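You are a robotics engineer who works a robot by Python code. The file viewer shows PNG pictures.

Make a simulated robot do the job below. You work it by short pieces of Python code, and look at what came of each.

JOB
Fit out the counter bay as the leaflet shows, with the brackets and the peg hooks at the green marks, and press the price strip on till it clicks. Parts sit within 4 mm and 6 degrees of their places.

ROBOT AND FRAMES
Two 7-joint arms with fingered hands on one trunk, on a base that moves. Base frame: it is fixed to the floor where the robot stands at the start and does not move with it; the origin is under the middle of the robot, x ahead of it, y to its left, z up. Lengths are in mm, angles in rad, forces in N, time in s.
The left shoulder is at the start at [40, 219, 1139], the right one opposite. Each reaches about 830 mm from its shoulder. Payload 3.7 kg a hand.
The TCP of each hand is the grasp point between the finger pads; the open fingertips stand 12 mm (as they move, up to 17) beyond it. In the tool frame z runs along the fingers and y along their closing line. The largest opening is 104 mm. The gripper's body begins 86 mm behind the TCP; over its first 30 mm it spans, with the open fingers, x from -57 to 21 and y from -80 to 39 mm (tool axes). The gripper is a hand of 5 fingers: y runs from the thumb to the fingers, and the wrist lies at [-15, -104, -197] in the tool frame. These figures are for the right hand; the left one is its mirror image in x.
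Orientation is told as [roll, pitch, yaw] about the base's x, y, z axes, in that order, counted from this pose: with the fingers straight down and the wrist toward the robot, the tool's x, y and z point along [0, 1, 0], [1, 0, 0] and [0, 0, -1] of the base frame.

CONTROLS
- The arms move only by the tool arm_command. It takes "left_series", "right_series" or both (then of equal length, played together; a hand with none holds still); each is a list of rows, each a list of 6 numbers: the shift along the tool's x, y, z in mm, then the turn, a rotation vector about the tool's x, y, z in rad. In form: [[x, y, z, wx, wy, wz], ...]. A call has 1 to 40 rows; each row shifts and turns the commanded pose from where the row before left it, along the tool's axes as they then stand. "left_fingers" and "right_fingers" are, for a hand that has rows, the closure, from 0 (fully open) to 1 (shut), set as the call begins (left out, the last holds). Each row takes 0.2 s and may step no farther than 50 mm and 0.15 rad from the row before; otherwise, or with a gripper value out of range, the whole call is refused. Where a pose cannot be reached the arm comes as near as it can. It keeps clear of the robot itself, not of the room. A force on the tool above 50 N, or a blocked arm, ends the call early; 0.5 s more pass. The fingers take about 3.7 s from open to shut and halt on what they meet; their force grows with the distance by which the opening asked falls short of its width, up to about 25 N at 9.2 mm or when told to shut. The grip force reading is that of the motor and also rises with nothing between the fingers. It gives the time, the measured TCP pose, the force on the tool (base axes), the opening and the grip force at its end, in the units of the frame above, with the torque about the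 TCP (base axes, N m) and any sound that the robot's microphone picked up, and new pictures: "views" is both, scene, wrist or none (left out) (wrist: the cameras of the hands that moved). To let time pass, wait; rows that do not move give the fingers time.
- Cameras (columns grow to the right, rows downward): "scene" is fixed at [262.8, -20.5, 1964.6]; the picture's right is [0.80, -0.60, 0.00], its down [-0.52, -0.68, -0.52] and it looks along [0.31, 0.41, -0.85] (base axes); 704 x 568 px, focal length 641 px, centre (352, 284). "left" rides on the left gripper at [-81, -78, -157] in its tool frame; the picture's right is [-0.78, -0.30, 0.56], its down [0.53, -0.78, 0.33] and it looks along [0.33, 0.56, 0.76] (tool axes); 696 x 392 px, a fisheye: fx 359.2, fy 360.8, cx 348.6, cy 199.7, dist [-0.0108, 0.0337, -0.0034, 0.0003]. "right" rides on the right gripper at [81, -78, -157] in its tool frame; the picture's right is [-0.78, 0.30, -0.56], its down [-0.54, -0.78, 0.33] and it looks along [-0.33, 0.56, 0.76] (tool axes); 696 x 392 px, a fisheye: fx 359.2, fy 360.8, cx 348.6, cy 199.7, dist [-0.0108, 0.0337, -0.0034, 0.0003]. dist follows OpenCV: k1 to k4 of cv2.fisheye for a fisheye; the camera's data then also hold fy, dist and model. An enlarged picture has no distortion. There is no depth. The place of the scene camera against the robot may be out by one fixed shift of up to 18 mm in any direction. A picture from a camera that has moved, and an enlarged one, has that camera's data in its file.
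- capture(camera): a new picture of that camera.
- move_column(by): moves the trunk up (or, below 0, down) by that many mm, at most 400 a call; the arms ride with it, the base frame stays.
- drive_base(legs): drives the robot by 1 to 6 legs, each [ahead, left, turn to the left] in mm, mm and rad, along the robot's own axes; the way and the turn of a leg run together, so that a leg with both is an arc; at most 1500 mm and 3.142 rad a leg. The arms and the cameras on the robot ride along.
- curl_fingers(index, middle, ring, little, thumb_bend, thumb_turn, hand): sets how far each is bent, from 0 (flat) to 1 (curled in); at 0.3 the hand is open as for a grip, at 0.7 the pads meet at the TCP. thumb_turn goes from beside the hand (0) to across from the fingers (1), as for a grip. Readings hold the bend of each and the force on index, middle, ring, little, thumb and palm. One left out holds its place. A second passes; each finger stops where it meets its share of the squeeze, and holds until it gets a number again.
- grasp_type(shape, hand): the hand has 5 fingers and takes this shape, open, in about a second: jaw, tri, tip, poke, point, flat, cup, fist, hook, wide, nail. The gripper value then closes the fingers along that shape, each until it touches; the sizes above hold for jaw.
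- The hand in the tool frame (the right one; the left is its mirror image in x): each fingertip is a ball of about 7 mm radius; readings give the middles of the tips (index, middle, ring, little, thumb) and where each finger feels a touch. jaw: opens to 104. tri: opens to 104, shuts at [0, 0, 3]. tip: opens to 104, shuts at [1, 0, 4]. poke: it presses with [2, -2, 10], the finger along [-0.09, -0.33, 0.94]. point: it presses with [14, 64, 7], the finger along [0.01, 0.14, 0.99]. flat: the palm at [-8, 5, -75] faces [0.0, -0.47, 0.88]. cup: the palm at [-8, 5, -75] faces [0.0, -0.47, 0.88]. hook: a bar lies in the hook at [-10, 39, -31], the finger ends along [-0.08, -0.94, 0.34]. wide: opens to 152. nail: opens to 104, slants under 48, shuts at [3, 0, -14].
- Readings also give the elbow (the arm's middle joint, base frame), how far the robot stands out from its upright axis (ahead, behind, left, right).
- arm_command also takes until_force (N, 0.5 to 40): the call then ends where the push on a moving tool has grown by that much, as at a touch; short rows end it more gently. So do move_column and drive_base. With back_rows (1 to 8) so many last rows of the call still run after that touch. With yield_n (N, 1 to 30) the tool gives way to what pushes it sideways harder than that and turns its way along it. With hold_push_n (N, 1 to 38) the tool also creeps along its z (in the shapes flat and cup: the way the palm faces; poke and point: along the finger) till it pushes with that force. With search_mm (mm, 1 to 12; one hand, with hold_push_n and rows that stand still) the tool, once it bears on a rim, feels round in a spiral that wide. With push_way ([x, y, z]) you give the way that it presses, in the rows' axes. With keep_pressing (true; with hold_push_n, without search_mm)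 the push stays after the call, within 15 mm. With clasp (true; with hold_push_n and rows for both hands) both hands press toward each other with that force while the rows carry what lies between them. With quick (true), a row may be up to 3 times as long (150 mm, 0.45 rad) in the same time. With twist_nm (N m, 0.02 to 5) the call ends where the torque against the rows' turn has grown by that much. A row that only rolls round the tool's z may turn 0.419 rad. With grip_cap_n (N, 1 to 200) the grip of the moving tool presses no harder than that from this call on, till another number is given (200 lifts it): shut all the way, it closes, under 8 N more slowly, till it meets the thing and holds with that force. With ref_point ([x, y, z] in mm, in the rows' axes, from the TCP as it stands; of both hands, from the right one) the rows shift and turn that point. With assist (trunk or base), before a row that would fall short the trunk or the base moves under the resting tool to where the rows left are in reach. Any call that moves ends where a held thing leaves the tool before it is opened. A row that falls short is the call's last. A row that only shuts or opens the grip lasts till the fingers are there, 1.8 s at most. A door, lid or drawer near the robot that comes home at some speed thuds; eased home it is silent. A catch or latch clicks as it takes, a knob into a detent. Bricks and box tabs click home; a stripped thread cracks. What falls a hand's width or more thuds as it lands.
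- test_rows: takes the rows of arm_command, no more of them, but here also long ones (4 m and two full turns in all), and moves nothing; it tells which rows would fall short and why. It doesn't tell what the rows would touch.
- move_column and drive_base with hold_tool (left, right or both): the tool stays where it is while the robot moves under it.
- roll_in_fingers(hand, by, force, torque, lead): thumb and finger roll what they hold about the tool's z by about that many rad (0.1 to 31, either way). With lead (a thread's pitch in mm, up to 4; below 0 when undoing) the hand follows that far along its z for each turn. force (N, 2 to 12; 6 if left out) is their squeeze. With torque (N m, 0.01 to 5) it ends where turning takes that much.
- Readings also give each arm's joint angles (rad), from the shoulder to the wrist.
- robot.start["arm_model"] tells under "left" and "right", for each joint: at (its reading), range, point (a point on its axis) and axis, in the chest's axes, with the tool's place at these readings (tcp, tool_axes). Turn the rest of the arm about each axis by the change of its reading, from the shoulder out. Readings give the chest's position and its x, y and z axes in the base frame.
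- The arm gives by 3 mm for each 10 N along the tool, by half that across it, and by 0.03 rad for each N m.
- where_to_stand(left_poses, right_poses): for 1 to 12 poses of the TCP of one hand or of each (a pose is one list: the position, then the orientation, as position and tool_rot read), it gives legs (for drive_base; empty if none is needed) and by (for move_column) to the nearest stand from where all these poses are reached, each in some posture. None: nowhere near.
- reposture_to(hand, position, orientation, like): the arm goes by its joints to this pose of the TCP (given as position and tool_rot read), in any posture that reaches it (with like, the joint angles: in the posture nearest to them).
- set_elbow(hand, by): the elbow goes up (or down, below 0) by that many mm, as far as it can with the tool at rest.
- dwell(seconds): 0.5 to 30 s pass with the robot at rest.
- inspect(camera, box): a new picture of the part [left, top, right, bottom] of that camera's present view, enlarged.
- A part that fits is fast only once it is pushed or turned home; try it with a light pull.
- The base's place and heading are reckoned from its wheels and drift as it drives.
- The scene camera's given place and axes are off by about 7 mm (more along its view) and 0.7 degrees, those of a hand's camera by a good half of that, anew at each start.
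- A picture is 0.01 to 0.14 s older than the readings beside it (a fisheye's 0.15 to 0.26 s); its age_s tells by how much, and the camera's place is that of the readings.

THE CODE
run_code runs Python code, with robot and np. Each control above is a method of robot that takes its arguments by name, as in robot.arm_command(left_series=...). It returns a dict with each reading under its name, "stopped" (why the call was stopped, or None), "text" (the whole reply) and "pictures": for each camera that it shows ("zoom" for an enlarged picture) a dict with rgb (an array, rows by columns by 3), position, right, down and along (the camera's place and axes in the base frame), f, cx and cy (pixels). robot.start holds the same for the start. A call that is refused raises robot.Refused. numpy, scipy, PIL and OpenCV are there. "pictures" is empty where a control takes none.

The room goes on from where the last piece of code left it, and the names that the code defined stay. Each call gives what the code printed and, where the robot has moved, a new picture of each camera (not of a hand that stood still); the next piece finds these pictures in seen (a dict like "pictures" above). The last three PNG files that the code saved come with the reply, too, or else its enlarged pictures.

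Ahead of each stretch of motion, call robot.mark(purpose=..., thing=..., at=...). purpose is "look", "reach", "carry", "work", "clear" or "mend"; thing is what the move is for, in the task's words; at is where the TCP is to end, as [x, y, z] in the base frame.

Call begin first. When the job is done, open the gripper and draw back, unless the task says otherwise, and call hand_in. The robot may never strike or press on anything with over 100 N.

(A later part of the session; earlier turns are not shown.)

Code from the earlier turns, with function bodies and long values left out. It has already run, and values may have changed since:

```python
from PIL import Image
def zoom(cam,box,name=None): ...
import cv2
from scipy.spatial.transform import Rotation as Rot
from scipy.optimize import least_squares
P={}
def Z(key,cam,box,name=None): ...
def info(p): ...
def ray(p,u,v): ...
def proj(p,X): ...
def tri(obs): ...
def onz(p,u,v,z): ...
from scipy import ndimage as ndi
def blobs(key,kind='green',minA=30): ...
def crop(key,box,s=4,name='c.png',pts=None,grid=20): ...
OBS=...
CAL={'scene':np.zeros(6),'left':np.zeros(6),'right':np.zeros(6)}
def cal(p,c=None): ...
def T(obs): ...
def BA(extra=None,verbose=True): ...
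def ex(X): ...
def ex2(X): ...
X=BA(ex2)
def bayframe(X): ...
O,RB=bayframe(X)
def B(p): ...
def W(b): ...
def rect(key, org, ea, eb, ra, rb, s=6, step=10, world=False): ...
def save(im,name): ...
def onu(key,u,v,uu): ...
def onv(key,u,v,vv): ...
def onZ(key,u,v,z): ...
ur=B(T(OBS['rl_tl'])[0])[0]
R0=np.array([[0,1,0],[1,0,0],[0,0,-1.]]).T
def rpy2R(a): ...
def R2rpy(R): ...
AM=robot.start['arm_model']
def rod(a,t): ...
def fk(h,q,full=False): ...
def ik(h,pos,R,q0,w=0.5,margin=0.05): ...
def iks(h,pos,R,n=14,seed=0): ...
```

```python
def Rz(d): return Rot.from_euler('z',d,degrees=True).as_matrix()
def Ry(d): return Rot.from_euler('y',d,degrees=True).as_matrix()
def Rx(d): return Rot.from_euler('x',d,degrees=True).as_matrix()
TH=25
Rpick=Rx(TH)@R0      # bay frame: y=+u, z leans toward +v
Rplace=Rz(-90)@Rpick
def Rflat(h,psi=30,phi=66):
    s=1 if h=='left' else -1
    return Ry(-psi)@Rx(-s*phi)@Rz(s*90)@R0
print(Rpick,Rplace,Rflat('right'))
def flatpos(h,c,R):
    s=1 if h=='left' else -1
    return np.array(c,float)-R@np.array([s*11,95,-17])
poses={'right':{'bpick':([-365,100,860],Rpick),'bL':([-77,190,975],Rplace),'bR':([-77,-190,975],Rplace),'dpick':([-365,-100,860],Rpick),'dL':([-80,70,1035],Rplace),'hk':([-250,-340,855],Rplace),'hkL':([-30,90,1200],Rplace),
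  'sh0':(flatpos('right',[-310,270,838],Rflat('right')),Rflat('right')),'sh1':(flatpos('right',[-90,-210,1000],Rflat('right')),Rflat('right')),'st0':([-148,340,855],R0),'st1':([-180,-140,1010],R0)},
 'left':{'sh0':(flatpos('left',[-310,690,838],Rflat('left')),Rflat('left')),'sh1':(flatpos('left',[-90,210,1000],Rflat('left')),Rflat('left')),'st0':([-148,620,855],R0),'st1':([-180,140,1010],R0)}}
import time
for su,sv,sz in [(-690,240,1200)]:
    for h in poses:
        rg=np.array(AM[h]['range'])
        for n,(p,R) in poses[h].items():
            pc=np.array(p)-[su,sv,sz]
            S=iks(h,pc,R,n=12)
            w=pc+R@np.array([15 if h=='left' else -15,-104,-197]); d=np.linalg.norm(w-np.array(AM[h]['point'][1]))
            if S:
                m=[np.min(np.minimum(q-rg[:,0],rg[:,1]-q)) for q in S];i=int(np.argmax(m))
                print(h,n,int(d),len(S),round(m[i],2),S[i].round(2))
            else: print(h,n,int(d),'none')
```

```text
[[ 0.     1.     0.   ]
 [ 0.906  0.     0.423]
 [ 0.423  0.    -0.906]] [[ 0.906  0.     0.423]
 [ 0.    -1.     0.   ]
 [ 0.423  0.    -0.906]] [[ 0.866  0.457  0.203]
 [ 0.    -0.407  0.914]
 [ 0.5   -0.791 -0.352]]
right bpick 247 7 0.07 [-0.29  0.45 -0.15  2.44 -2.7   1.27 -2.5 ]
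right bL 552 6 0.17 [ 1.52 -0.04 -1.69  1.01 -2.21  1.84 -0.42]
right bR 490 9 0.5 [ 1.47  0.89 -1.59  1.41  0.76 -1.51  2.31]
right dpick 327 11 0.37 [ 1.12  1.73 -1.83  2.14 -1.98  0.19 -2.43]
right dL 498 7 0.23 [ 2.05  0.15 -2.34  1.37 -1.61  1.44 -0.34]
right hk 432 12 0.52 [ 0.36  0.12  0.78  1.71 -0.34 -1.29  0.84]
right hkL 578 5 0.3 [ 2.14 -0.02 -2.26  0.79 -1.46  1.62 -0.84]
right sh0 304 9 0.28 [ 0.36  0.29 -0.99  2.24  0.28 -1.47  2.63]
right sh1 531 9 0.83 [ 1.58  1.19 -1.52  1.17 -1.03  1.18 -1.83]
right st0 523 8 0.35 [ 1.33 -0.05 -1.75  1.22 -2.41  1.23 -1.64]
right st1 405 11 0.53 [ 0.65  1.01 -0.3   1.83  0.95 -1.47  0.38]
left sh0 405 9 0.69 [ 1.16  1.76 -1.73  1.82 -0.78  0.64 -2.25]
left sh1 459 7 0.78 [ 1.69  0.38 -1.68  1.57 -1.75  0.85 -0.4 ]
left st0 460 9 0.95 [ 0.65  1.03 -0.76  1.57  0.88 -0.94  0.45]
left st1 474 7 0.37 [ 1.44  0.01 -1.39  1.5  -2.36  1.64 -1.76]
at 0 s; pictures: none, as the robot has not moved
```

```python
from scipy.spatial.transform import Slerp
LAST=dict(robot.start)
def upd(r):
    LAST.update({k:v for k,v in r.items() if k!='pictures'}); return r
def pose(h): return np.array(LAST[h+'_position'],float),rpy2R(LAST[h+'_tool_rot'])
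def poseB(h):
    p,R=pose(h); return B(p),RB.T@R
def torows(seq):
    rows=[]
    for (p0,Ra),(p1,Rb) in zip(seq[:-1],seq[1:]):
        rows.append([float(x) for x in np.concatenate([Ra.T@(np.array(p1,float)-p0),Rot.from_matrix(Ra.T@Rb).as_rotvec()])])
    return rows
def dense(wps,blend=40,vmax=40,wmax=.12):
    # waypoints -> fine polyline with rounded corners
    ps=np.array([w[0] for w in wps],float);Rs=Rot.from_matrix([w[1] for w in wps])
    L=[max(np.linalg.norm(ps[i+1]-ps[i]),(Rs[i].inv()*Rs[i+1]).magnitude()*vmax/wmax,1e-3) for i in range(len(ps)-1)]
    s=np.concatenate([[0],np.cumsum(L)]);sl=Slerp(s,Rs)
    def lin(t): return np.array([np.interp(t,s,ps[:,k]) for k in range(3)]),sl(np.clip(t,0,s[-1]))
    def at(t):
        for i in range(1,len(s)-1):
            b=min(blend,L[i-1]*.45,L[i]*.45)
            if abs(t-s[i])<b:
                a=(t-s[i]+b)/(2*b);pa,Ra=lin(s[i]-b*(1-a));pb,Rb=lin(s[i]+b*a)
                return pa*(1-a)+pb*a,(Ra*Rot.from_rotvec(a*(Ra.inv()*Rb).as_rotvec())).as_matrix()
        p,R=lin(t);return p,R.as_matrix()
    return at,s[-1]
def prof(n,ramp=3):
    w=np.array([min(1,(i+.7)/ramp,(n-i-.3)/ramp) for i in range(n)]);return np.concatenate([[0],np.cumsum(w)/w.sum()])
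def nrows(S,vmax):
    n=1
    while np.diff(prof(n)).max()*S>vmax: n+=1
    return n
def plan(wps,vmax=40,wmax=.12,blend=40,n=None):
    at,S=dense(wps,blend,vmax,wmax); n=n or nrows(S,vmax)
    return [at(t*S) for t in prof(n)]
def virt(stand,p,R):
    # bay pose -> pose in the present base frame, as if the robot stood at stand (u,v,chest z,heading deg)
    Q=Rz(-stand[3]); return Q@(np.array(p,float)-stand[:3])+np.array(LAST['chest position']),Q@R
for stand in [(-715,250,1215,0),(-735,270,1225,0)]:
    seq=[pose('right')]+[virt(stand,p,R) for p,R in [([-285,100,960],Rpick),([-285,100,860],Rpick),([-285,100,960],Rpick),([-120,190,975],Rplace),([-77,190,975],Rplace),([-150,190,1060],Rplace),([-365,100,960],Rpick),([-365,100,860],Rpick),([-365,100,980],Rpick),([-120,-190,975],Rplace),([-77,-190,975],Rplace)]]
    r=robot.test_rows(right_series=torows(seq));print(stand,r['text'])
print(r.keys())
```

```text
(-715, 250, 1215, 0) right hand would fall short: row 7, 9, 10 (row 7: joint 4 at its end (1 is at the shoulder); short by 39.0 mm and 0.227 rad; another posture of the arm reaches the last pose; with assist the robot looks for a place from which the rows are in reach)
right fingertips at the last pose, as now bent (base frame): [[644.0, -496.0, 899.0], [629.0, -497.0, 891.0], [612.0, -497.0, 887.0], [590.0, -495.0, 898.0], [638.0, -379.0, 898.0]]
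(-735, 270, 1225, 0) every row is in reach
right fingertips at the last pose, as now bent (base frame): [[664.0, -516.0, 889.0], [649.0, -517.0, 881.0], [632.0, -517.0, 877.0], [610.0, -515.0, 888.0], [658.0, -399.0, 888.0]]
dict_keys(['stopped', 'text', 'every row is in reach', 'right fingertips at the last pose, as now bent (base frame)', 'pictures'])
at 0 s; pictures: scene
```

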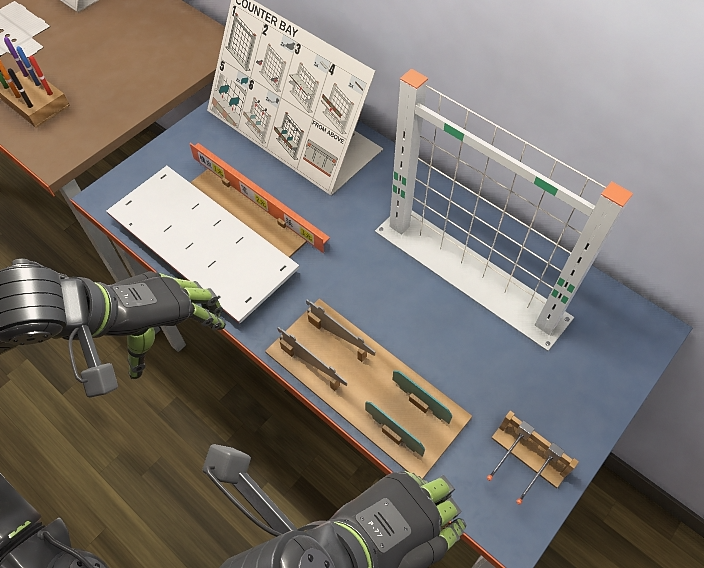

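```python
def tst(stand,h,L):
    seq=[pose(h)]+[virt(stand,p,R) for p,R in L]
    r=robot.test_rows(**{h+'_series':torows(seq)});print(stand,h,r['text'].split('\n')[0])
for stand in [(-735,270,1228,0),(-730,250,1228,0),(-740,240,1228,0)]:
    Rr,Rl=Rflat('right'),Rflat('left')
    tst(stand,'right',[([-285,100,960],Rpick),([-285,100,860],Rpick),([-285,100,960],Rpick),([-120,190,975],Rplace),([-70,190,960],Rplace),([-150,190,1060],Rplace),([-365,100,960],Rpick),([-365,100,860],Rpick),([-365,100,960],Rpick),([-120,-190,975],Rplace),([-77,-190,975],Rplace)])
    tst(stand,'right',[([-120,-190,1075],Rplace),(flatpos('right',[-310,240,950],Rr),Rr),(flatpos('right',[-310,270,838],Rr),Rr),(flatpos('right',[-310,270,950],Rr),Rr),(flatpos('right',[-250,0,1030],Rr),Rr),(flatpos('right',[-90,-210,1030],Rr),Rr),(flatpos('right',[-90,-210,985],Rr),Rr)])
    tst(stand,'left',[(flatpos('left',[-310,720,950],Rl),Rl),(flatpos('left',[-310,690,838],Rl),Rl),(flatpos('left',[-310,690,950],Rl),Rl),(flatpos('left',[-250,420,1030],Rl),Rl),(flatpos('left',[-90,210,1030],Rl),Rl),(flatpos('left',[-90,210,985],Rl),Rl),([-148,620,955],R0),([-148,620,855],R0),([-200,500,1050],R0),([-180,140,1005],R0)])
    tst(stand,'right',[([-148,340,955],R0),([-148,340,855],R0),([-200,340,1055],R0),([-180,-140,1005],R0),([-365,-100,860],Rpick),([-80,70,1035],Rplace),([-250,-340,855],Rplace),([-30,90,1200],Rplace)])
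```

```text
(-735, 270, 1228, 0) right every row is in reach
(-735, 270, 1228, 0) right every row is in reach
(-735, 270, 1228, 0) left every row is in reach
(-735, 270, 1228, 0) right every row is in reach
(-730, 250, 1228, 0) right every row is in reach
(-730, 250, 1228, 0) right every row is in reach
(-730, 250, 1228, 0) left every row is in reach
(-730, 250, 1228, 0) right every row is in reach
(-740, 240, 1228, 0) right every row is in reach
(-740, 240, 1228, 0) right every row is in reach
(-740, 240, 1228, 0) left every row is in reach
(-740, 240, 1228, 0) right right hand would fall short: row 8 (row 8: the arm is stretched; short by 8.0 mm and 0.0 rad; the last pose is in reach with the trunk moved by 50.0 mm; with assist the robot looks for a place from which the rows are in reach)
at 0 s; pictures: scene
```

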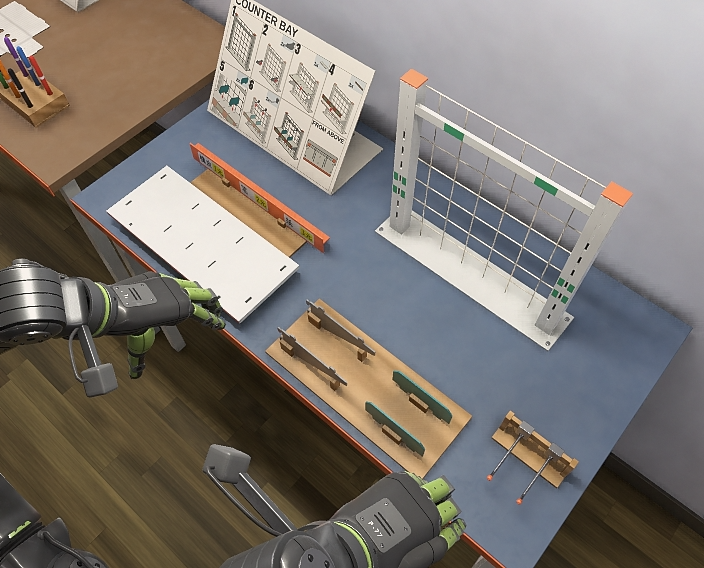

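```python
XB={n:B(x) for n,x in X.items()}      # landmarks in the bay frame
O0,RB0=O.copy(),RB.copy()
tg=W([-730,258,0]);hd=np.arctan2(RB[1,0],RB[0,0])
x,y,h0=LAST['robot x, y, heading'];d=Rz(-np.degrees(h0))[:2,:2]@(tg[:2]-[x,y]);t=hd-h0
V=np.array([[np.sin(t),-(1-np.cos(t))],[1-np.cos(t),np.sin(t)]])/t
a=np.linalg.solve(V,d);print(tg,a,t)
robot.mark(purpose='reach',thing='first bracket',at=[float(v) for v in W([-285,100,862])])
r=upd(robot.drive_base(legs=[[float(a[0]),float(a[1]),float(t)]]));print(r['stopped'])
if not r['stopped']:
    r=upd(robot.move_column(by=85))
print(r['text'])
```

```text
[118.8   497.309   0.   ] [170.547 484.465] 0.20211284645110175
None
time_s: 5.3
left_position: [352.6, 932.4, 1312.7]
left_tool_rot: [-0.001, 0.0, 0.191]
left_wrist_force: [0.9, 0.2, 0.1]
left_torque: [-0.02, 0.03, 0.0]
left_width: 103.7
left_finger_force: 0.0
left_shape: jaw
left_bend: [0.3, 0.3, 0.3, 0.3, 0.3, 0.97]
left_finger forces: [0.0, 0.0, 0.1, 0.0, 0.1, 0.1]
left_fingertips: [[-5.5, 58.4, 2.8], [11.4, 59.2, 3.8], [28.5, 59.9, 0.6], [43.1, 56.5, -18.9], [-0.3, -59.6, 2.0]]
left_joint angles: [0.524, 1.943, 0.316, 1.957, 1.981, -1.593, 0.473]
left_elbow: [19.8, 1001.4, 1338.0]
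right_position: [469.2, 607.4, 1402.6]
right_tool_rot: [-0.001, 0.001, 0.19]
right_wrist_force: [-0.1, 0.3, 0.3]
right_torque: [0.0, -0.01, 0.0]
right_width: 103.7
right_finger_force: 0.0
right_shape: jaw
right_bend: [0.3, 0.3, 0.3, 0.3, 0.3, 0.97]
right_finger forces: [0.0, 0.0, 0.1, 0.1, 0.0, 0.0]
right_fingertips: [[5.2, 58.7, 2.6], [-10.4, 58.0, 4.0], [-28.1, 58.5, 0.2], [-42.9, 57.0, -19.3], [0.2, -59.2, 1.8]]
right_joint angles: [2.625, 0.145, -1.567, 1.372, -1.183, 1.709, -1.887]
right_elbow: [361.8, 295.6, 1498.7]
trunk travel left (down, up): [-461.0, 10.0]
robot x, y, heading: [124.1, 499.3, 0.19]
stands out: [436.0, 298.0, 590.0, 303.0]
chest position: [123.9, 500.1, 1223.3]
chest axes: [[0.9817, 0.1904, -0.001], [-0.1904, 0.9817, -0.002], [0.0006, 0.0022, 1.0]]
at 5 s; pictures: scene, right, left
```

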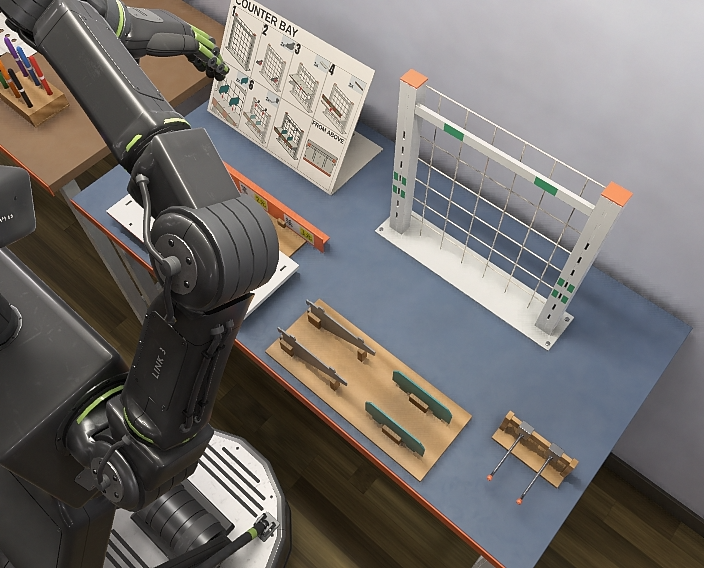

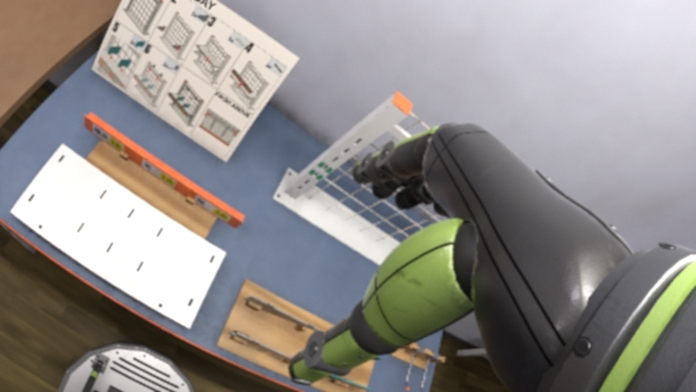

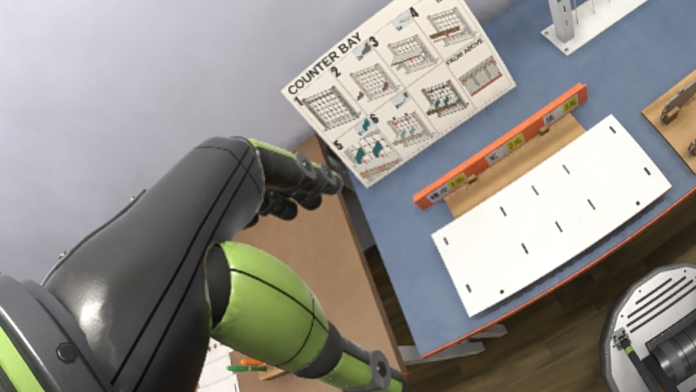

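```python
for k in P: P[k]['ep']=0
EP=1
def Z(key,cam,box,name=None):
    r=robot.inspect(camera=cam,box=[int(round(b)) for b in box]);p=r['pictures']['zoom']
    p['cam']=cam;p['ep']=0 if cam=='scene' else EP;P[key]=p
    p['poses']={h:pose(h) for h in ['left','right']}
    if name!='-': save(p['rgb'],name or key+'.png')
    return p
Z('r1_sh','right',[5,135,235,335]);Z('l1_sh','left',[425,105,680,325]);Z('r1_ul','right',[265,85,420,225]);
```

```text
at 5 s; pictures: r1_sh.png, l1_sh.png, r1_ul.png
```

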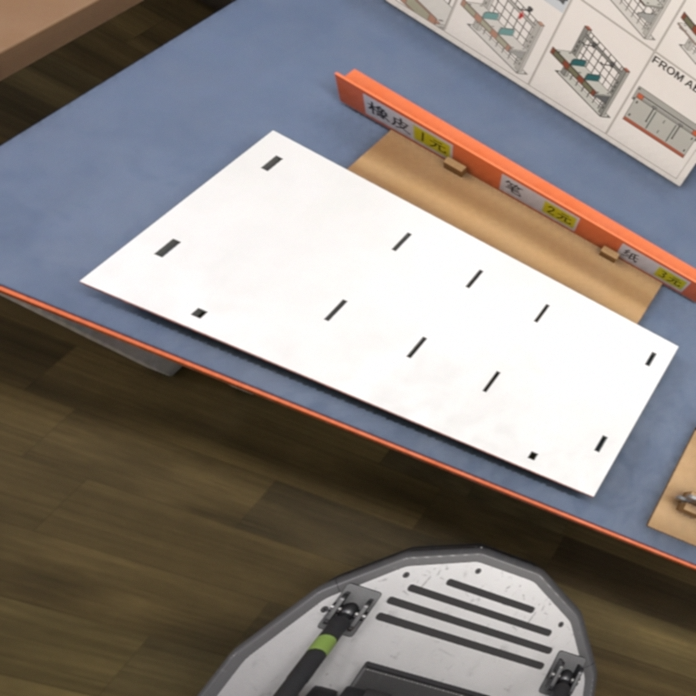

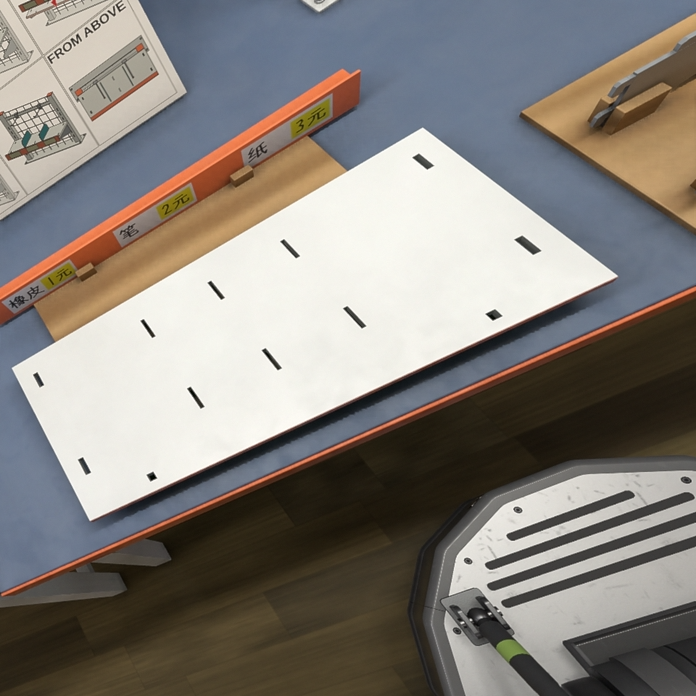

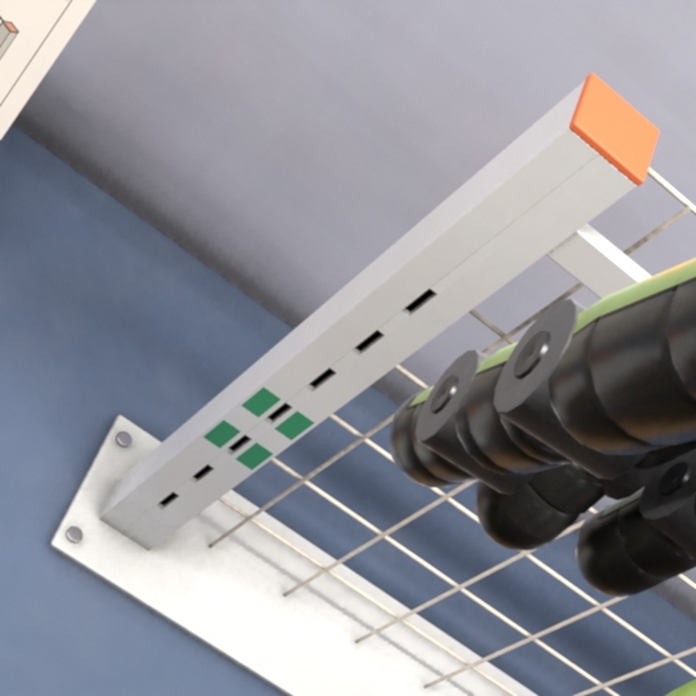

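```python
Z('l1_lf','left',[400,0,520,130]);Z('l1_st','left',[405,150,490,225]);Z('r1_st','right',[75,105,255,235]);
```

```text
at 5 s; pictures: l1_lf.png, l1_st.png, r1_st.png
```

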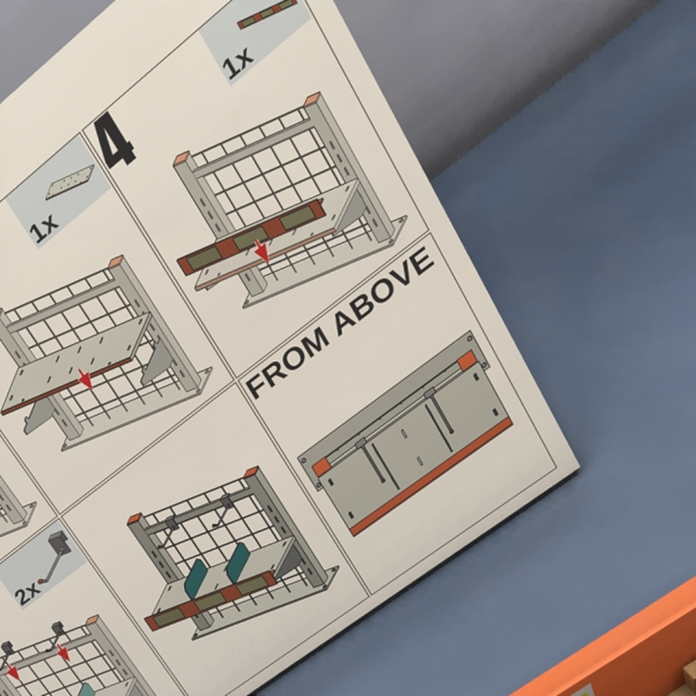

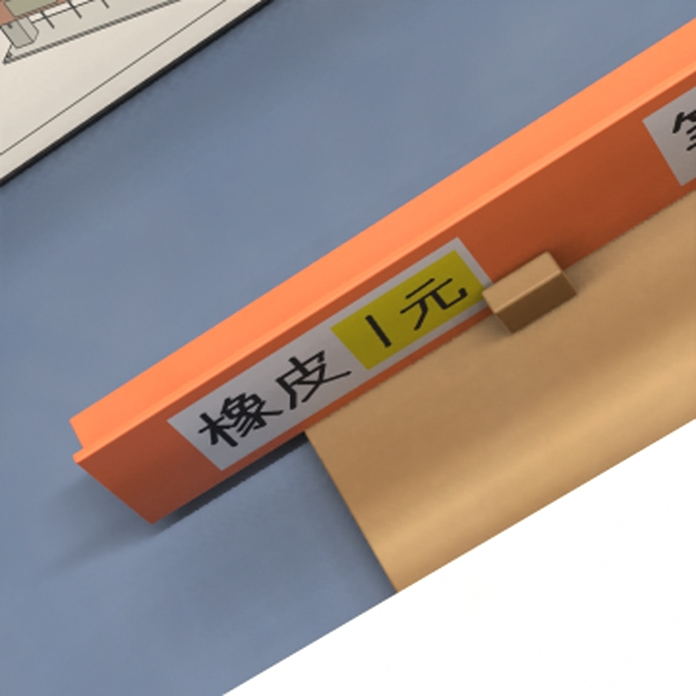

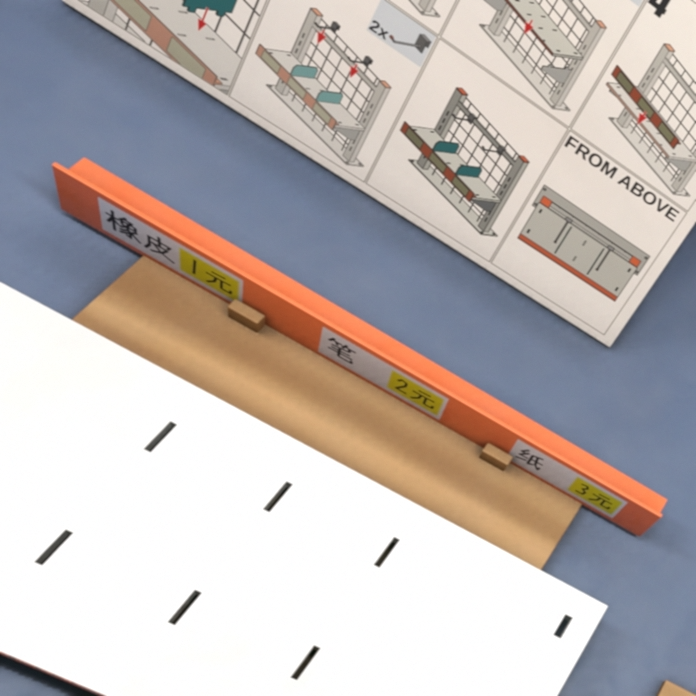

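```python
LM={n:XB[n].copy() for n in XB}
for s,vv in [('L',190),('R',-190)]:
    for a,dv,z in [('ul',10.22,983.5),('ur',-10.22,983.5),('dl',10.22,943.5),('dr',-10.22,943.5)]: LM['g%s_%s'%(s,a)]=np.array([0,vv+dv,z])
LM['scrLb']=np.array([54.3,216,810])
SH={'bl':(-30,190),'fl':(-130,190),'br':(-30,-190),'fr':(-130,-190),'pl':(-164.6,140),'pr':(-164.6,-140),'d1b':(-39.8,70),'d2b':(-39.8,0),'d3b':(-39.8,-70),'d1f':(-119.8,70),'d2f':(-119.8,0),'d3f':(-119.8,-70)}
for n,(u,v) in SH.items(): LM['S'+n]=np.array([u-220,v+480,846.7])
FR={0:np.array([O0[0],O0[1],np.arctan2(RB0[1,0],RB0[0,0])]),1:np.array([O0[0],O0[1],np.arctan2(RB0[1,0],RB0[0,0])])};DZ=0.
def dark(key,thr=150,minA=15,maxA=6000):
    g=P[key]['rgb'].astype(float).mean(2);l,n=ndi.label(g<thr);out=[]
    for i,sl in enumerate(ndi.find_objects(l)):
        yy,xx=np.nonzero(l[sl]==i+1)
        if minA<=len(xx)<=maxA and sl[0].start>0 and sl[1].start>0 and sl[0].stop<g.shape[0] and sl[1].stop<g.shape[1]: out.append((xx.mean()+sl[1].start+.5,yy.mean()+sl[0].start+.5,len(xx)))
    return out
MO={}
for n,os_ in OBS.items():
    if n in LM:
        for k,u,v in os_: MO.setdefault(k,{})[n]=(u,v)
def match(key,names,bl,tol=25):
    bl=np.array(bl);res={}
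    if len(bl)==0: return
    for n in names:
        q=proj(cal(key),W(LM[n]))[0];d=np.linalg.norm(bl[:,:2]-q,axis=1);i=d.argmin()
        if d[i]<tol: res[n]=tuple(bl[i,:2]);print(key,n,(bl[i,:2]-q).round(1),int(bl[i,2]),end='; ')
    print();MO.setdefault(key,{}).update(res)
SN=['S'+n for n in SH];GL=['gL_'+a for a in ['ul','ur','dl','dr']];GR=['gR_'+a for a in ['ul','ur','dl','dr']]
match('r1_sh',SN,dark('r1_sh',160));match('l1_sh',SN,dark('l1_sh',150));match('r1_ul',GL,blobs('r1_ul'));match('s_shl',SN,dark('s_shl'),4);match('s_shr',SN,dark('s_shr'),4)
MO['r1_ul'].update({'scrL':(74,534),'scrLb':(124,439),'wire1':(209,546)})
```

```text
r1_sh Sbl [ 7.5 -9.2] 121; r1_sh Sfl [  7.5 -12. ] 169; r1_sh Sbr [ 0.8 -5.6] 55; r1_sh Sfr [ 0.2 -7.2] 78; r1_sh Spl [  6.2 -12.4] 82; r1_sh Spr [ 0.4 -8.4] 45; r1_sh Sd1b [ 4.8 -8.6] 84; r1_sh Sd2b [ 3.2 -7.7] 68; r1_sh Sd3b [ 2.3 -7.1] 63; r1_sh Sd1f [  4.2 -10.3] 102; r1_sh Sd2f [ 2.8 -9.2] 94; r1_sh Sd3f [ 1.8 -8.5] 81; 
l1_sh Sbl [-8.4 -8.4] 71; l1_sh Sfl [-11.   -9.9] 96; l1_sh Sbr [-12.4  -3.5] 136; l1_sh Sfr [-16.9  -4. ] 197; l1_sh Spl [-12.7  -9.7] 58; l1_sh Spr [-17.9  -5.4] 104; l1_sh Sd1b [-9.9 -6.9] 78; l1_sh Sd2b [-10.5  -5.9] 90; l1_sh Sd3b [-11.2  -5. ] 102; l1_sh Sd1f [-12.5  -8.2] 101; l1_sh Sd2f [-13.5  -7. ] 116; l1_sh Sd3f [-14.4  -5.9] 131; 
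r1_ul gL_ul [ 3.7 -7.8] 542; r1_ul gL_ur [ 3.5 -7.4] 525; r1_ul gL_dl [ 3.8 -7.4] 475; r1_ul gL_dr [ 3.5 -7. ] 464; 
s_shl Sbl [0.1 0.2] 359; s_shl Sfl [0.1 0. ] 394; s_shl Spl [-0.   0.1] 208; s_shl Sd1b [0.  0.2] 358; s_shl Sd2b [0.2 0.1] 380; s_shl Sd1f [0.2 0. ] 380; 
s_shr Sbr [-0.3  0.3] 484; s_shr Sfr [-0.1  0. ] 533; s_shr Sd3b [0.  0.2] 410; s_shr Sd3f [0.1 0.1] 436;
at 5 s; pictures: none, as the robot has not moved
```

```python
def setframe():
    global O,RB
    O=np.array([FR[EP][0],FR[EP][1],DZ]);RB=Rz(np.degrees(FR[EP][2]))
def shot(k):
    p=P[k];return (p['cam'],)+tuple(np.round(p['position'],0))+tuple(np.round(p['along'],2))
SHOT={}
cal0=cal
def camB(k,C=None,F=None,dz=None,S=None):
    # camera in the bay frame
    p=P[k];C=CAL if C is None else C;F=FR if F is None else F;dz=DZ if dz is None else dz;S=SHOT if S is None else S
    q=cal0(p,C[p['cam']]+S.get(shot(k),0));f=F[p['ep']];R=rod([0,0,1],f[2])
    q['position']=(q['position']-[f[0],f[1],dz])@R
    for a in ['right','down','along']: q[a]=q[a]@R
    return q
def pj(k,Xb): return proj(camB(k),Xb)
def T(obs): return tri([(camB(k),u,v) for k,u,v in obs])
def onp(k,u,v,ax,val):
    o,d=ray(camB(k),u,v);return o+d*(val-o[ax])/d[ax]
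def match(key,names,bl,tol=25):
    bl=np.array(bl);res={}
    if len(bl)==0: return
    for n in names:
        q=pj(key,LM[n])[0];d=np.linalg.norm(bl[:,:2]-q,axis=1);i=d.argmin()
        if d[i]<tol: res[n]=tuple(bl[i,:2]);print(key,n,(bl[i,:2]-q).round(1),int(bl[i,2]),end='; ')
    print();MO.setdefault(key,{}).update(res)
DZP=[]
def fit(verbose=True):
    global DZ
    cams=['scene','left','right'];eps=sorted(FR);keys=[k for k in MO if MO[k]]
    shots=sorted({shot(k) for k in keys if P[k]['cam']!='scene'})
    D={k:(np.array([LM[n] for n in MO[k]]),np.array([MO[k][n] for n in MO[k]])) for k in keys}
    def un(x):
        C={c:x[6*i:6*i+6] for i,c in enumerate(cams)};F={e:x[19+3*i:22+3*i] for i,e in enumerate(eps)};j=19+3*len(eps)
        return C,F,x[18],{s:x[j+6*i:j+6*i+6] for i,s in enumerate(shots)}
    x0=np.concatenate([CAL[c] for c in cams]+[[DZ]]+[FR[e] for e in eps]+[SHOT.get(s,np.zeros(6)) for s in shots])
    def f(x):
        C,F,dz,S=un(x)
        r=[(proj(camB(k,C,F,dz,S),D[k][0])-D[k][1]).ravel()/.7 for k in keys]
        r.append(C['scene']/np.array([11,11,14,.009,.009,.009]))
        for c in ['left','right']: r.append(C[c]/np.array([2.5,2.5,4,.005,.005,.005]))
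        for s in shots: r.append(S[s]/np.array([.5,.5,.5,.001,.001,.001]))
        for a,sg in DZP: r.append([(dz-a)/sg])
        return np.concatenate(r)
    s=least_squares(f,x0,loss='soft_l1',f_scale=2,x_scale='jac',max_nfev=15)
    C,F,DZ,S=un(s.x);CAL.update(C);FR.update(F);SHOT.update(S);setframe()
    if verbose:
        sd=np.sqrt(np.diag(np.linalg.inv(s.jac.T@s.jac)));sC,sF,sz,_=un(sd)
        for c in cams: print(c,CAL[c][:3],np.degrees(CAL[c][3:]),'sd',sC[c][:3])
        print('frame',FR[EP],sF[EP],'dz',round(DZ,2),round(sz,2))
        print({k:round(float(np.sqrt(((pj(k,D[k][0])-D[k][1])**2).mean())),1) for k in keys})
        for s_ in shots: print(s_[0],np.array(s_[1:4]),S[s_][:3].round(2),(1000*S[s_][3:]).round(1))
fit()
print(poseB('right'),B(LAST['chest position']))
def go(wR=None,wL=None,vmax=40,wmax=.12,blend=40,test=False,hold=0,**kw):
    # waypoints in the bay frame, from the measured pose
    ws={h:[poseB(h)]+[(np.array(p,float),R) for p,R in w] for h,w in [('right',wR),('left',wL)] if w}
    n=max(nrows(dense(w,blend,vmax,wmax)[1],vmax) for w in ws.values())
    rows={h+'_series':torows(plan(w,vmax,wmax,blend,n))+[[0.]*6]*hold for h,w in ws.items()}
    if test:
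        r=robot.test_rows(**rows);print(n,'rows:',[l for l in r['text'].split('\n') if 'fingertips' not in l]);return r
    r=upd(robot.arm_command(**rows,**kw));show(list(ws),r);return r
def show(hs=('right',),r=None):
    if r is not None:
        print('t',r['time_s'],'stopped:',r['stopped'],[l for l in r['text'].split('\n') if not l.startswith(('left_','right_','time_s','trunk travel','robot x','stands out','chest'))])
    for h in hs:
        p,R=poseB(h)
        print(h,'p',p.round(1),'rpy',np.degrees(R2rpy(R)).round(1),'F',(np.array(LAST[h+'_wrist_force'])@RB).round(1),'M',(np.array(LAST[h+'_torque'])@RB).round(2),'w',LAST[h+'_width'],'ff',LAST[h+'_finger forces'],'q',LAST[h+'_joint angles'])
TH=22
Rpick=Rx(TH)@R0;Rplace=Rz(-90)@Rpick
go([([-285,85,950],Rpick)],test=True)
```

```text
scene [12.063  7.682 -6.687] [-0.062 -0.26   0.235] sd [2.257 2.129 2.676]
left [-1.352  0.388  4.476] [ 0.034 -0.194 -0.149] sd [1.99  1.88  2.793]
right [ 0.841  1.28  -1.885] [-0.107 -0.078  0.066] sd [1.966 1.946 2.745]
frame [890.294 394.288   0.194] [2.596 2.742 0.003] dz 0.03 2.54
{'s_ul': 0.2, 'l_ul': 0.3, 'r_bay': 0.1, 's_ur': 0.4, 'r_ur': 0.3, 'l_bay': 0.2, 'l_ur': 0.4, 'r_ul': 0.4, 's_hk': 0.4, 'l_hk': 0.5, 'r_hk': 0.3, 'r_br': 1.0, 'l_br': 0.6, 's_br': 0.5, 's_dv': 0.7, 'r_dv': 0.9, 'l_dv': 0.7, 's_shr': 0.3, 'r_sh': 0.5, 'l_shr': 0.4, 's_shl': 0.1, 'l_sh': 0.3, 'r1_sh': 0.2, 'l1_sh': 0.1, 'r1_ul': 0.4}
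left [ 229.  300. 1386.] [-0.21  0.01  0.18] [ 0.2 -0.6  0.2]
left [ 293.  839. 1469.] [ 0.15  0.01 -0.12] [-0.2  0.4 -0.3]
right [ 279.  121. 1476.] [0.03 0.29 0.08] [-0.4 -0.3 -0.4]
right [ 376.  672. 1561.] [ 0.01 -0.23 -0.11] [0.3 0.2 0.5]
(array([-372.067,  290.349, 1402.574]), array([[ 0.004,  1.   , -0.001],
       [ 1.   , -0.004, -0.001],
       [-0.001, -0.001, -1.   ]])) [-731.581  251.683 1223.274]
16 rows: ['every row is in reach']
at 5 s; pictures: scene
```

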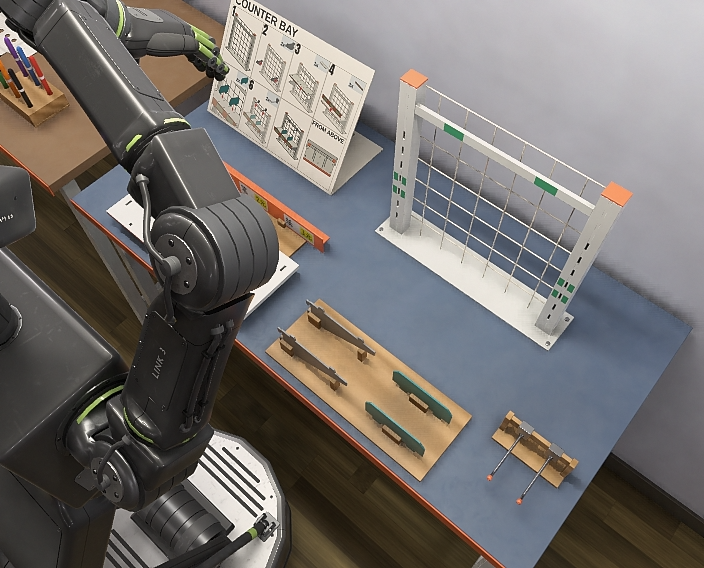

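```python
def mark(purpose,thing,b): robot.mark(purpose=purpose,thing=thing,at=[float(v) for v in W(b)])
mark('reach','first bracket',[-365,105,862])
r=upd(robot.grasp_type(shape='tri',hand='right'));print(r['right_fingertips'],r['right_bend'])
r=go([([-365,105,935],Rpick)],test=True)
if r.get('every row is in reach',False) or 'every row is in reach' in r['text']:
    r=go([([-365,105,935],Rpick)],right_fingers=0.65);print(r['right_fingertips'],r['right_bend'])
```

```text
[[9.5, 58.0, 2.9], [-8.8, 59.2, 3.9], [-24.4, -7.6, -52.4], [-37.2, -8.6, -56.9], [0.2, -59.2, 1.8]] [0.31, 0.3, 0.93, 0.93, 0.3, 0.97]
16 rows: ['right hand would fall short: row 12, 13 (row 12: joint 4 at its end (1 is at the shoulder); short by 28.0 mm and 0.017 rad; another posture of the arm reaches the last pose; with assist the robot looks for a place from which the rows are in reach)']
at 6 s; pictures: scene
```

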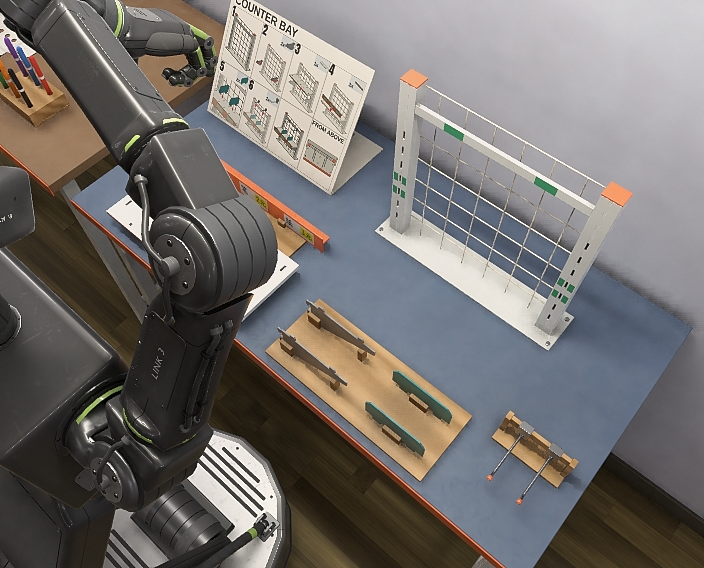

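```python
TH=20
Rpick=Rx(TH)@R0;Rplace=Rz(-90)@Rpick
def ok(r): return 'fall short' not in r['text']
def G(wR=None,wL=None,vmax=40,wmax=.12,blend=40,**kw):
    if ok(go(wR,wL,vmax,wmax,blend,test=True)): return go(wR,wL,vmax,wmax,blend,**kw)
    raise RuntimeError('not in reach')
mark('reach','first bracket',[-285,107.5,865])
r=G([([-285,107.5,1000],Rpick),([-285,107.5,915],Rpick)],right_fingers=0.65);print(r['right_fingertips'],r['right_bend'])
```

```text
17 rows: ['every row is in reach']
t 10.6 stopped: None ["right joints allow a turn about the tool's z of: [5.411, -1.396]"]
right p [-285.   106.8  915.6] rpy [19.9  0.3 -0. ] F [ 0.3 -0.4 -0.1] M [-0.03  0.02 -0.01] w 37.7 ff [0.0, 0.0, 0.1, 0.0, 0.1, 0.0] q [1.616, 0.956, -2.101, 2.145, -2.597, 0.761, -1.321]
[[9.6, 24.8, 4.1], [-9.1, 25.3, 3.5], [-25.1, -6.5, -56.0], [-36.8, -8.1, -60.3], [0.7, -27.0, 2.6]] [0.56, 0.56, 0.95, 0.96, 0.55, 1.0]
at 11 s; pictures: scene, right
```

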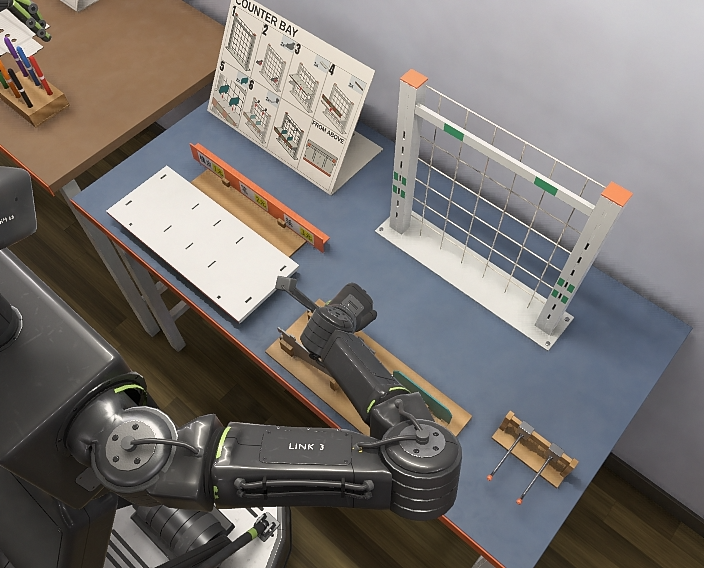

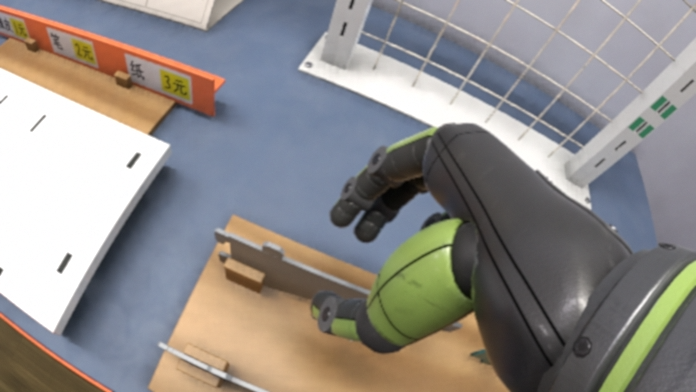

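```python
CNT=[0]
def cap(cam):
    p=robot.capture(camera=cam)['pictures'][cam];p['cam']=cam;p['ep']=0 if cam=='scene' else EP;p['poses']={h:pose(h) for h in ['left','right']};P[cam]=p;return p
def ZB(key,cam,pts,pad=15,name=None):
    if cam not in P or cam!='scene': cap(cam)
    uv=pj(cam,pts);lo=uv.min(0)-pad;hi=uv.max(0)+pad;H,Wd=P[cam]['rgb'].shape[:2]
    return Z(key,cam,[max(0,lo[0]),max(0,lo[1]),min(Wd,hi[0]),min(H,hi[1])],name)
ZB('r2_gr','right',[LM[n] for n in GR],20,'-');match('r2_gr',GR,blobs('r2_gr'))
ZB('r2_sh','right',[LM[n] for n in ['Sbr','Sfr','Sd3b']],20,'-');match('r2_sh',SN,dark('r2_sh',160),10)
ZB('r2_sc','right',[LM['scrL'],LM['wire1']],25);print(pj('r2_sc',[LM['scrL'],LM['wire1']]))
Z('r2_b','right',[205,210,300,300]);Z('r2_n','right',[150,330,235,392]);
```

```text
r2_gr gR_ul [15.9 -6.9] 5876; r2_gr gR_ur [16.5 -6.6] 5822; r2_gr gR_dl [13.2 -5.5] 4295; r2_gr gR_dr [13.7 -5.3] 4254; 
r2_sh Sbr [ 1.8 -1.8] 1209; r2_sh Sfr [ 0.5 -0.4] 2534; r2_sh Sd3b [-0.2 -2.3] 1262; 
[[159.009 338.082]
 [540.688 376.717]]
at 11 s; pictures: r2_sc.png, r2_b.png, r2_n.png
```

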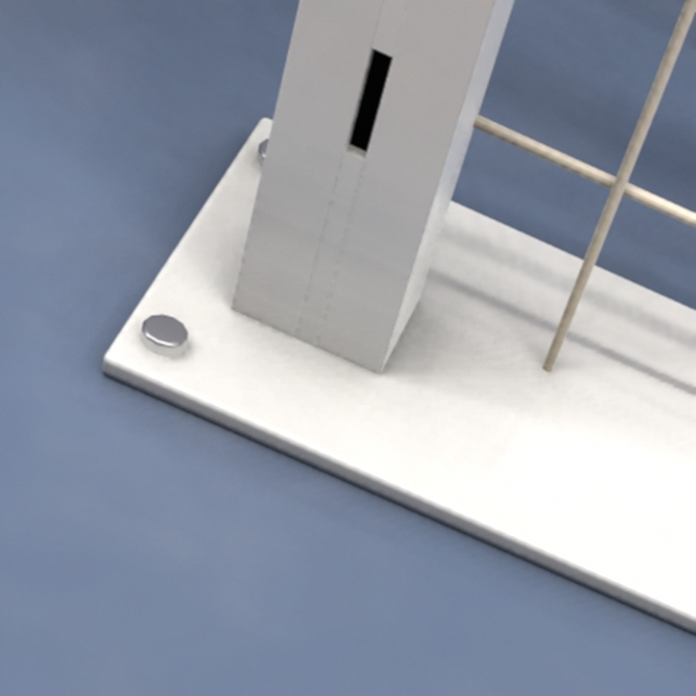

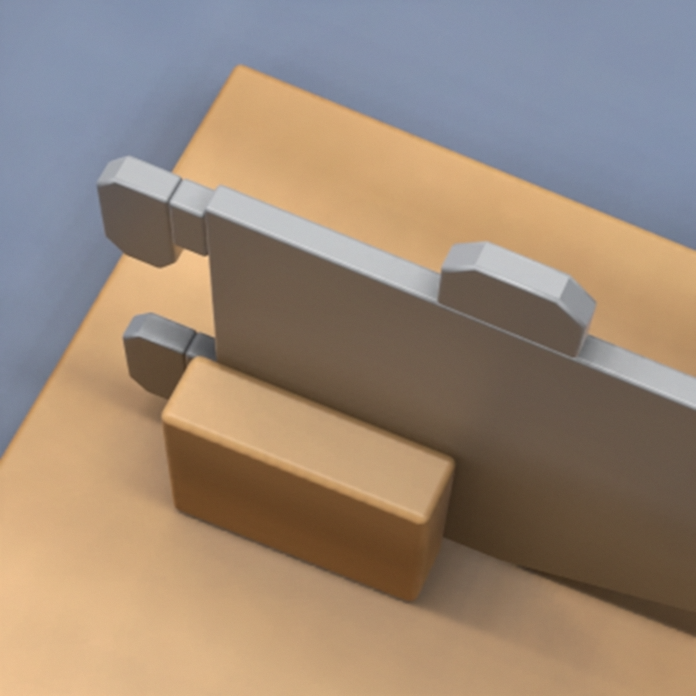

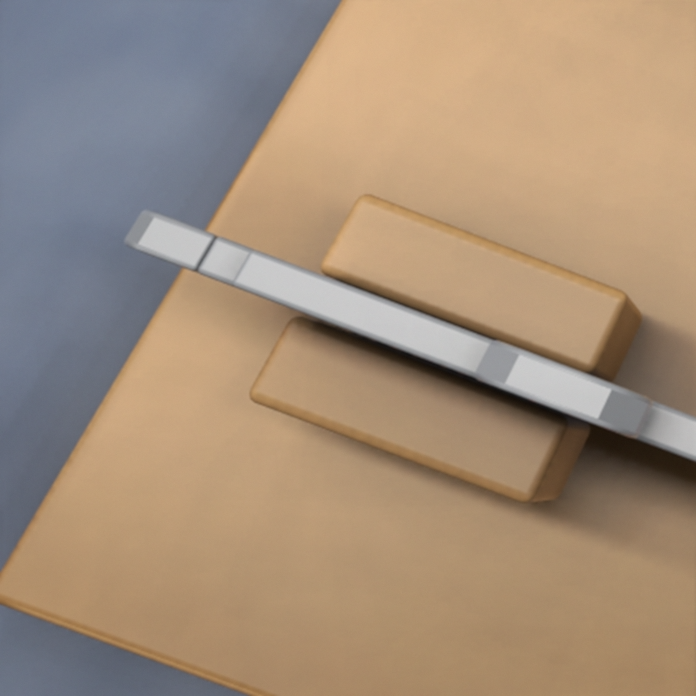

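```python
MO['r2_sc']={'scrL':(165,331.5),'wire1':(548,370)}
fit()
def rect(key,org,ea,eb,ra,rb,s=6,step=10,cam=None):
    p=cam or camB(key)
    a=ra[0]+(np.arange(int((ra[1]-ra[0])*s))+.5)/s; b=rb[1]-(np.arange(int((rb[1]-rb[0])*s))+.5)/s
    A_,B_=np.meshgrid(a,b)
    Q=np.array(org,float)+A_.reshape(-1,1)*np.array(ea,float)+B_.reshape(-1,1)*np.array(eb,float)
    uv=proj(p,Q)-.5
    im=cv2.remap(np.ascontiguousarray(p['rgb']),uv[:,0].reshape(A_.shape).astype('f4'),uv[:,1].reshape(A_.shape).astype('f4'),cv2.INTER_CUBIC)
    ov=im.copy()
    for x in np.arange(np.ceil(ra[0]/step)*step,ra[1],step):
        px=int(round((x-ra[0])*s)); cv2.line(ov,(px,0),(px,im.shape[0]),(255,255,0),1)
    for y in np.arange(np.ceil(rb[0]/step)*step,rb[1],step):
        py=int(round((rb[1]-y)*s)); cv2.line(ov,(0,py),(im.shape[1],py),(255,255,0),1)
    im=cv2.addWeighted(im,.75,ov,.25,0)
    for x in np.arange(np.ceil(ra[0]/step)*step,ra[1],step): cv2.putText(im,'%g'%x,(int((x-ra[0])*s)+2,12),0,.35,(255,0,0),1)
    for y in np.arange(np.ceil(rb[0]/step)*step,rb[1],step): cv2.putText(im,'%g'%y,(2,int((rb[1]-y)*s)-2),0,.35,(255,0,0),1)
    return im
print([onp('r2_n',u,v,2,880) for u,v in [(250,250),(234,286),(490,340),(476,378)]])
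print([onp('r2_b',u,v,2,880) for u,v in [(207,211),(221,186),(438,302),(578,358),(590,335)]])
print(T([('r2_b',207,211),('l_brh',156,211),('r_brh',401,210)]))
save(rect('r2_b',[-286.5,0,0],[0,1,0],[0,0,1],[135,200],[815,900],s=10,step=5),'a.png')
show()
```

```text
scene [12.379  8.155 -6.922] [-0.064 -0.245  0.259] sd [2.102 1.874 2.049]
left [-0.8    0.004  4.334] [ 0.052 -0.172 -0.133] sd [1.662 1.775 2.223]
right [ 1.195  1.86  -1.221] [-0.148 -0.085  0.096] sd [1.521 1.819 2.25 ]
frame [890.296 392.92    0.194] [2.266 1.886 0.002] dz -0.05 1.9
{'s_ul': 0.2, 'l_ul': 0.3, 'r_bay': 0.1, 's_ur': 0.4, 'r_ur': 0.3, 'l_bay': 0.2, 'l_ur': 0.4, 'r_ul': 0.3, 's_hk': 0.4, 'l_hk': 0.5, 'r_hk': 0.3, 'r_br': 1.0, 'l_br': 0.6, 's_br': 0.5, 's_dv': 0.7, 'r_dv': 0.9, 'l_dv': 0.7, 's_shr': 0.3, 'r_sh': 0.5, 'l_shr': 0.4, 's_shl': 0.1, 'l_sh': 0.3, 'r1_sh': 0.2, 'l1_sh': 0.1, 'r1_ul': 0.4, 'r2_gr': 0.1, 'r2_sh': 0.3, 'r2_sc': 0.4}
left [ 229.  300. 1386.] [-0.26  0.02  0.21] [ 0.1 -0.8  0.3]
left [ 293.  839. 1469.] [ 0.24 -0.03 -0.15] [-0.1  0.7 -0.3]
right [ 279.  121. 1476.] [ 0.18  0.14 -0.24] [ 0.1 -0.1 -0.5]
right [ 376.  672. 1561.] [ 0.26 -0.24 -0.34] [0.6 0.7 0.3]
right [ 509.  452. 1091.] [-0.39  0.19  0.65] [-0.9 -0.6  0.4]
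[array([-363.159,  178.185,  880.   ]), array([-365.988,  177.823,  880.   ]), array([-363.093,  156.245,  880.   ]), array([-366.026,  155.845,  880.   ])]
[array([-285.825,  177.703,  880.   ]), array([-283.059,  177.741,  880.   ]), array([-285.585,  154.863,  880.   ]), array([-285.514,  140.846,  880.   ]), array([-282.976,  140.716,  880.   ])]
(array([-285.845,  177.759,  880.107]), array([0.08 , 0.649, 0.596]))
right p [-284.8  108.   915.6] rpy [19.9  0.3  0. ] F [ 0.3 -0.4 -0.1] M [-0.03  0.02 -0.01] w 37.7 ff [0.0, 0.0, 0.1, 0.0, 0.1, 0.0] q [1.616, 0.956, -2.101, 2.145, -2.597, 0.761, -1.321]
at 11 s; pictures: a.png
```

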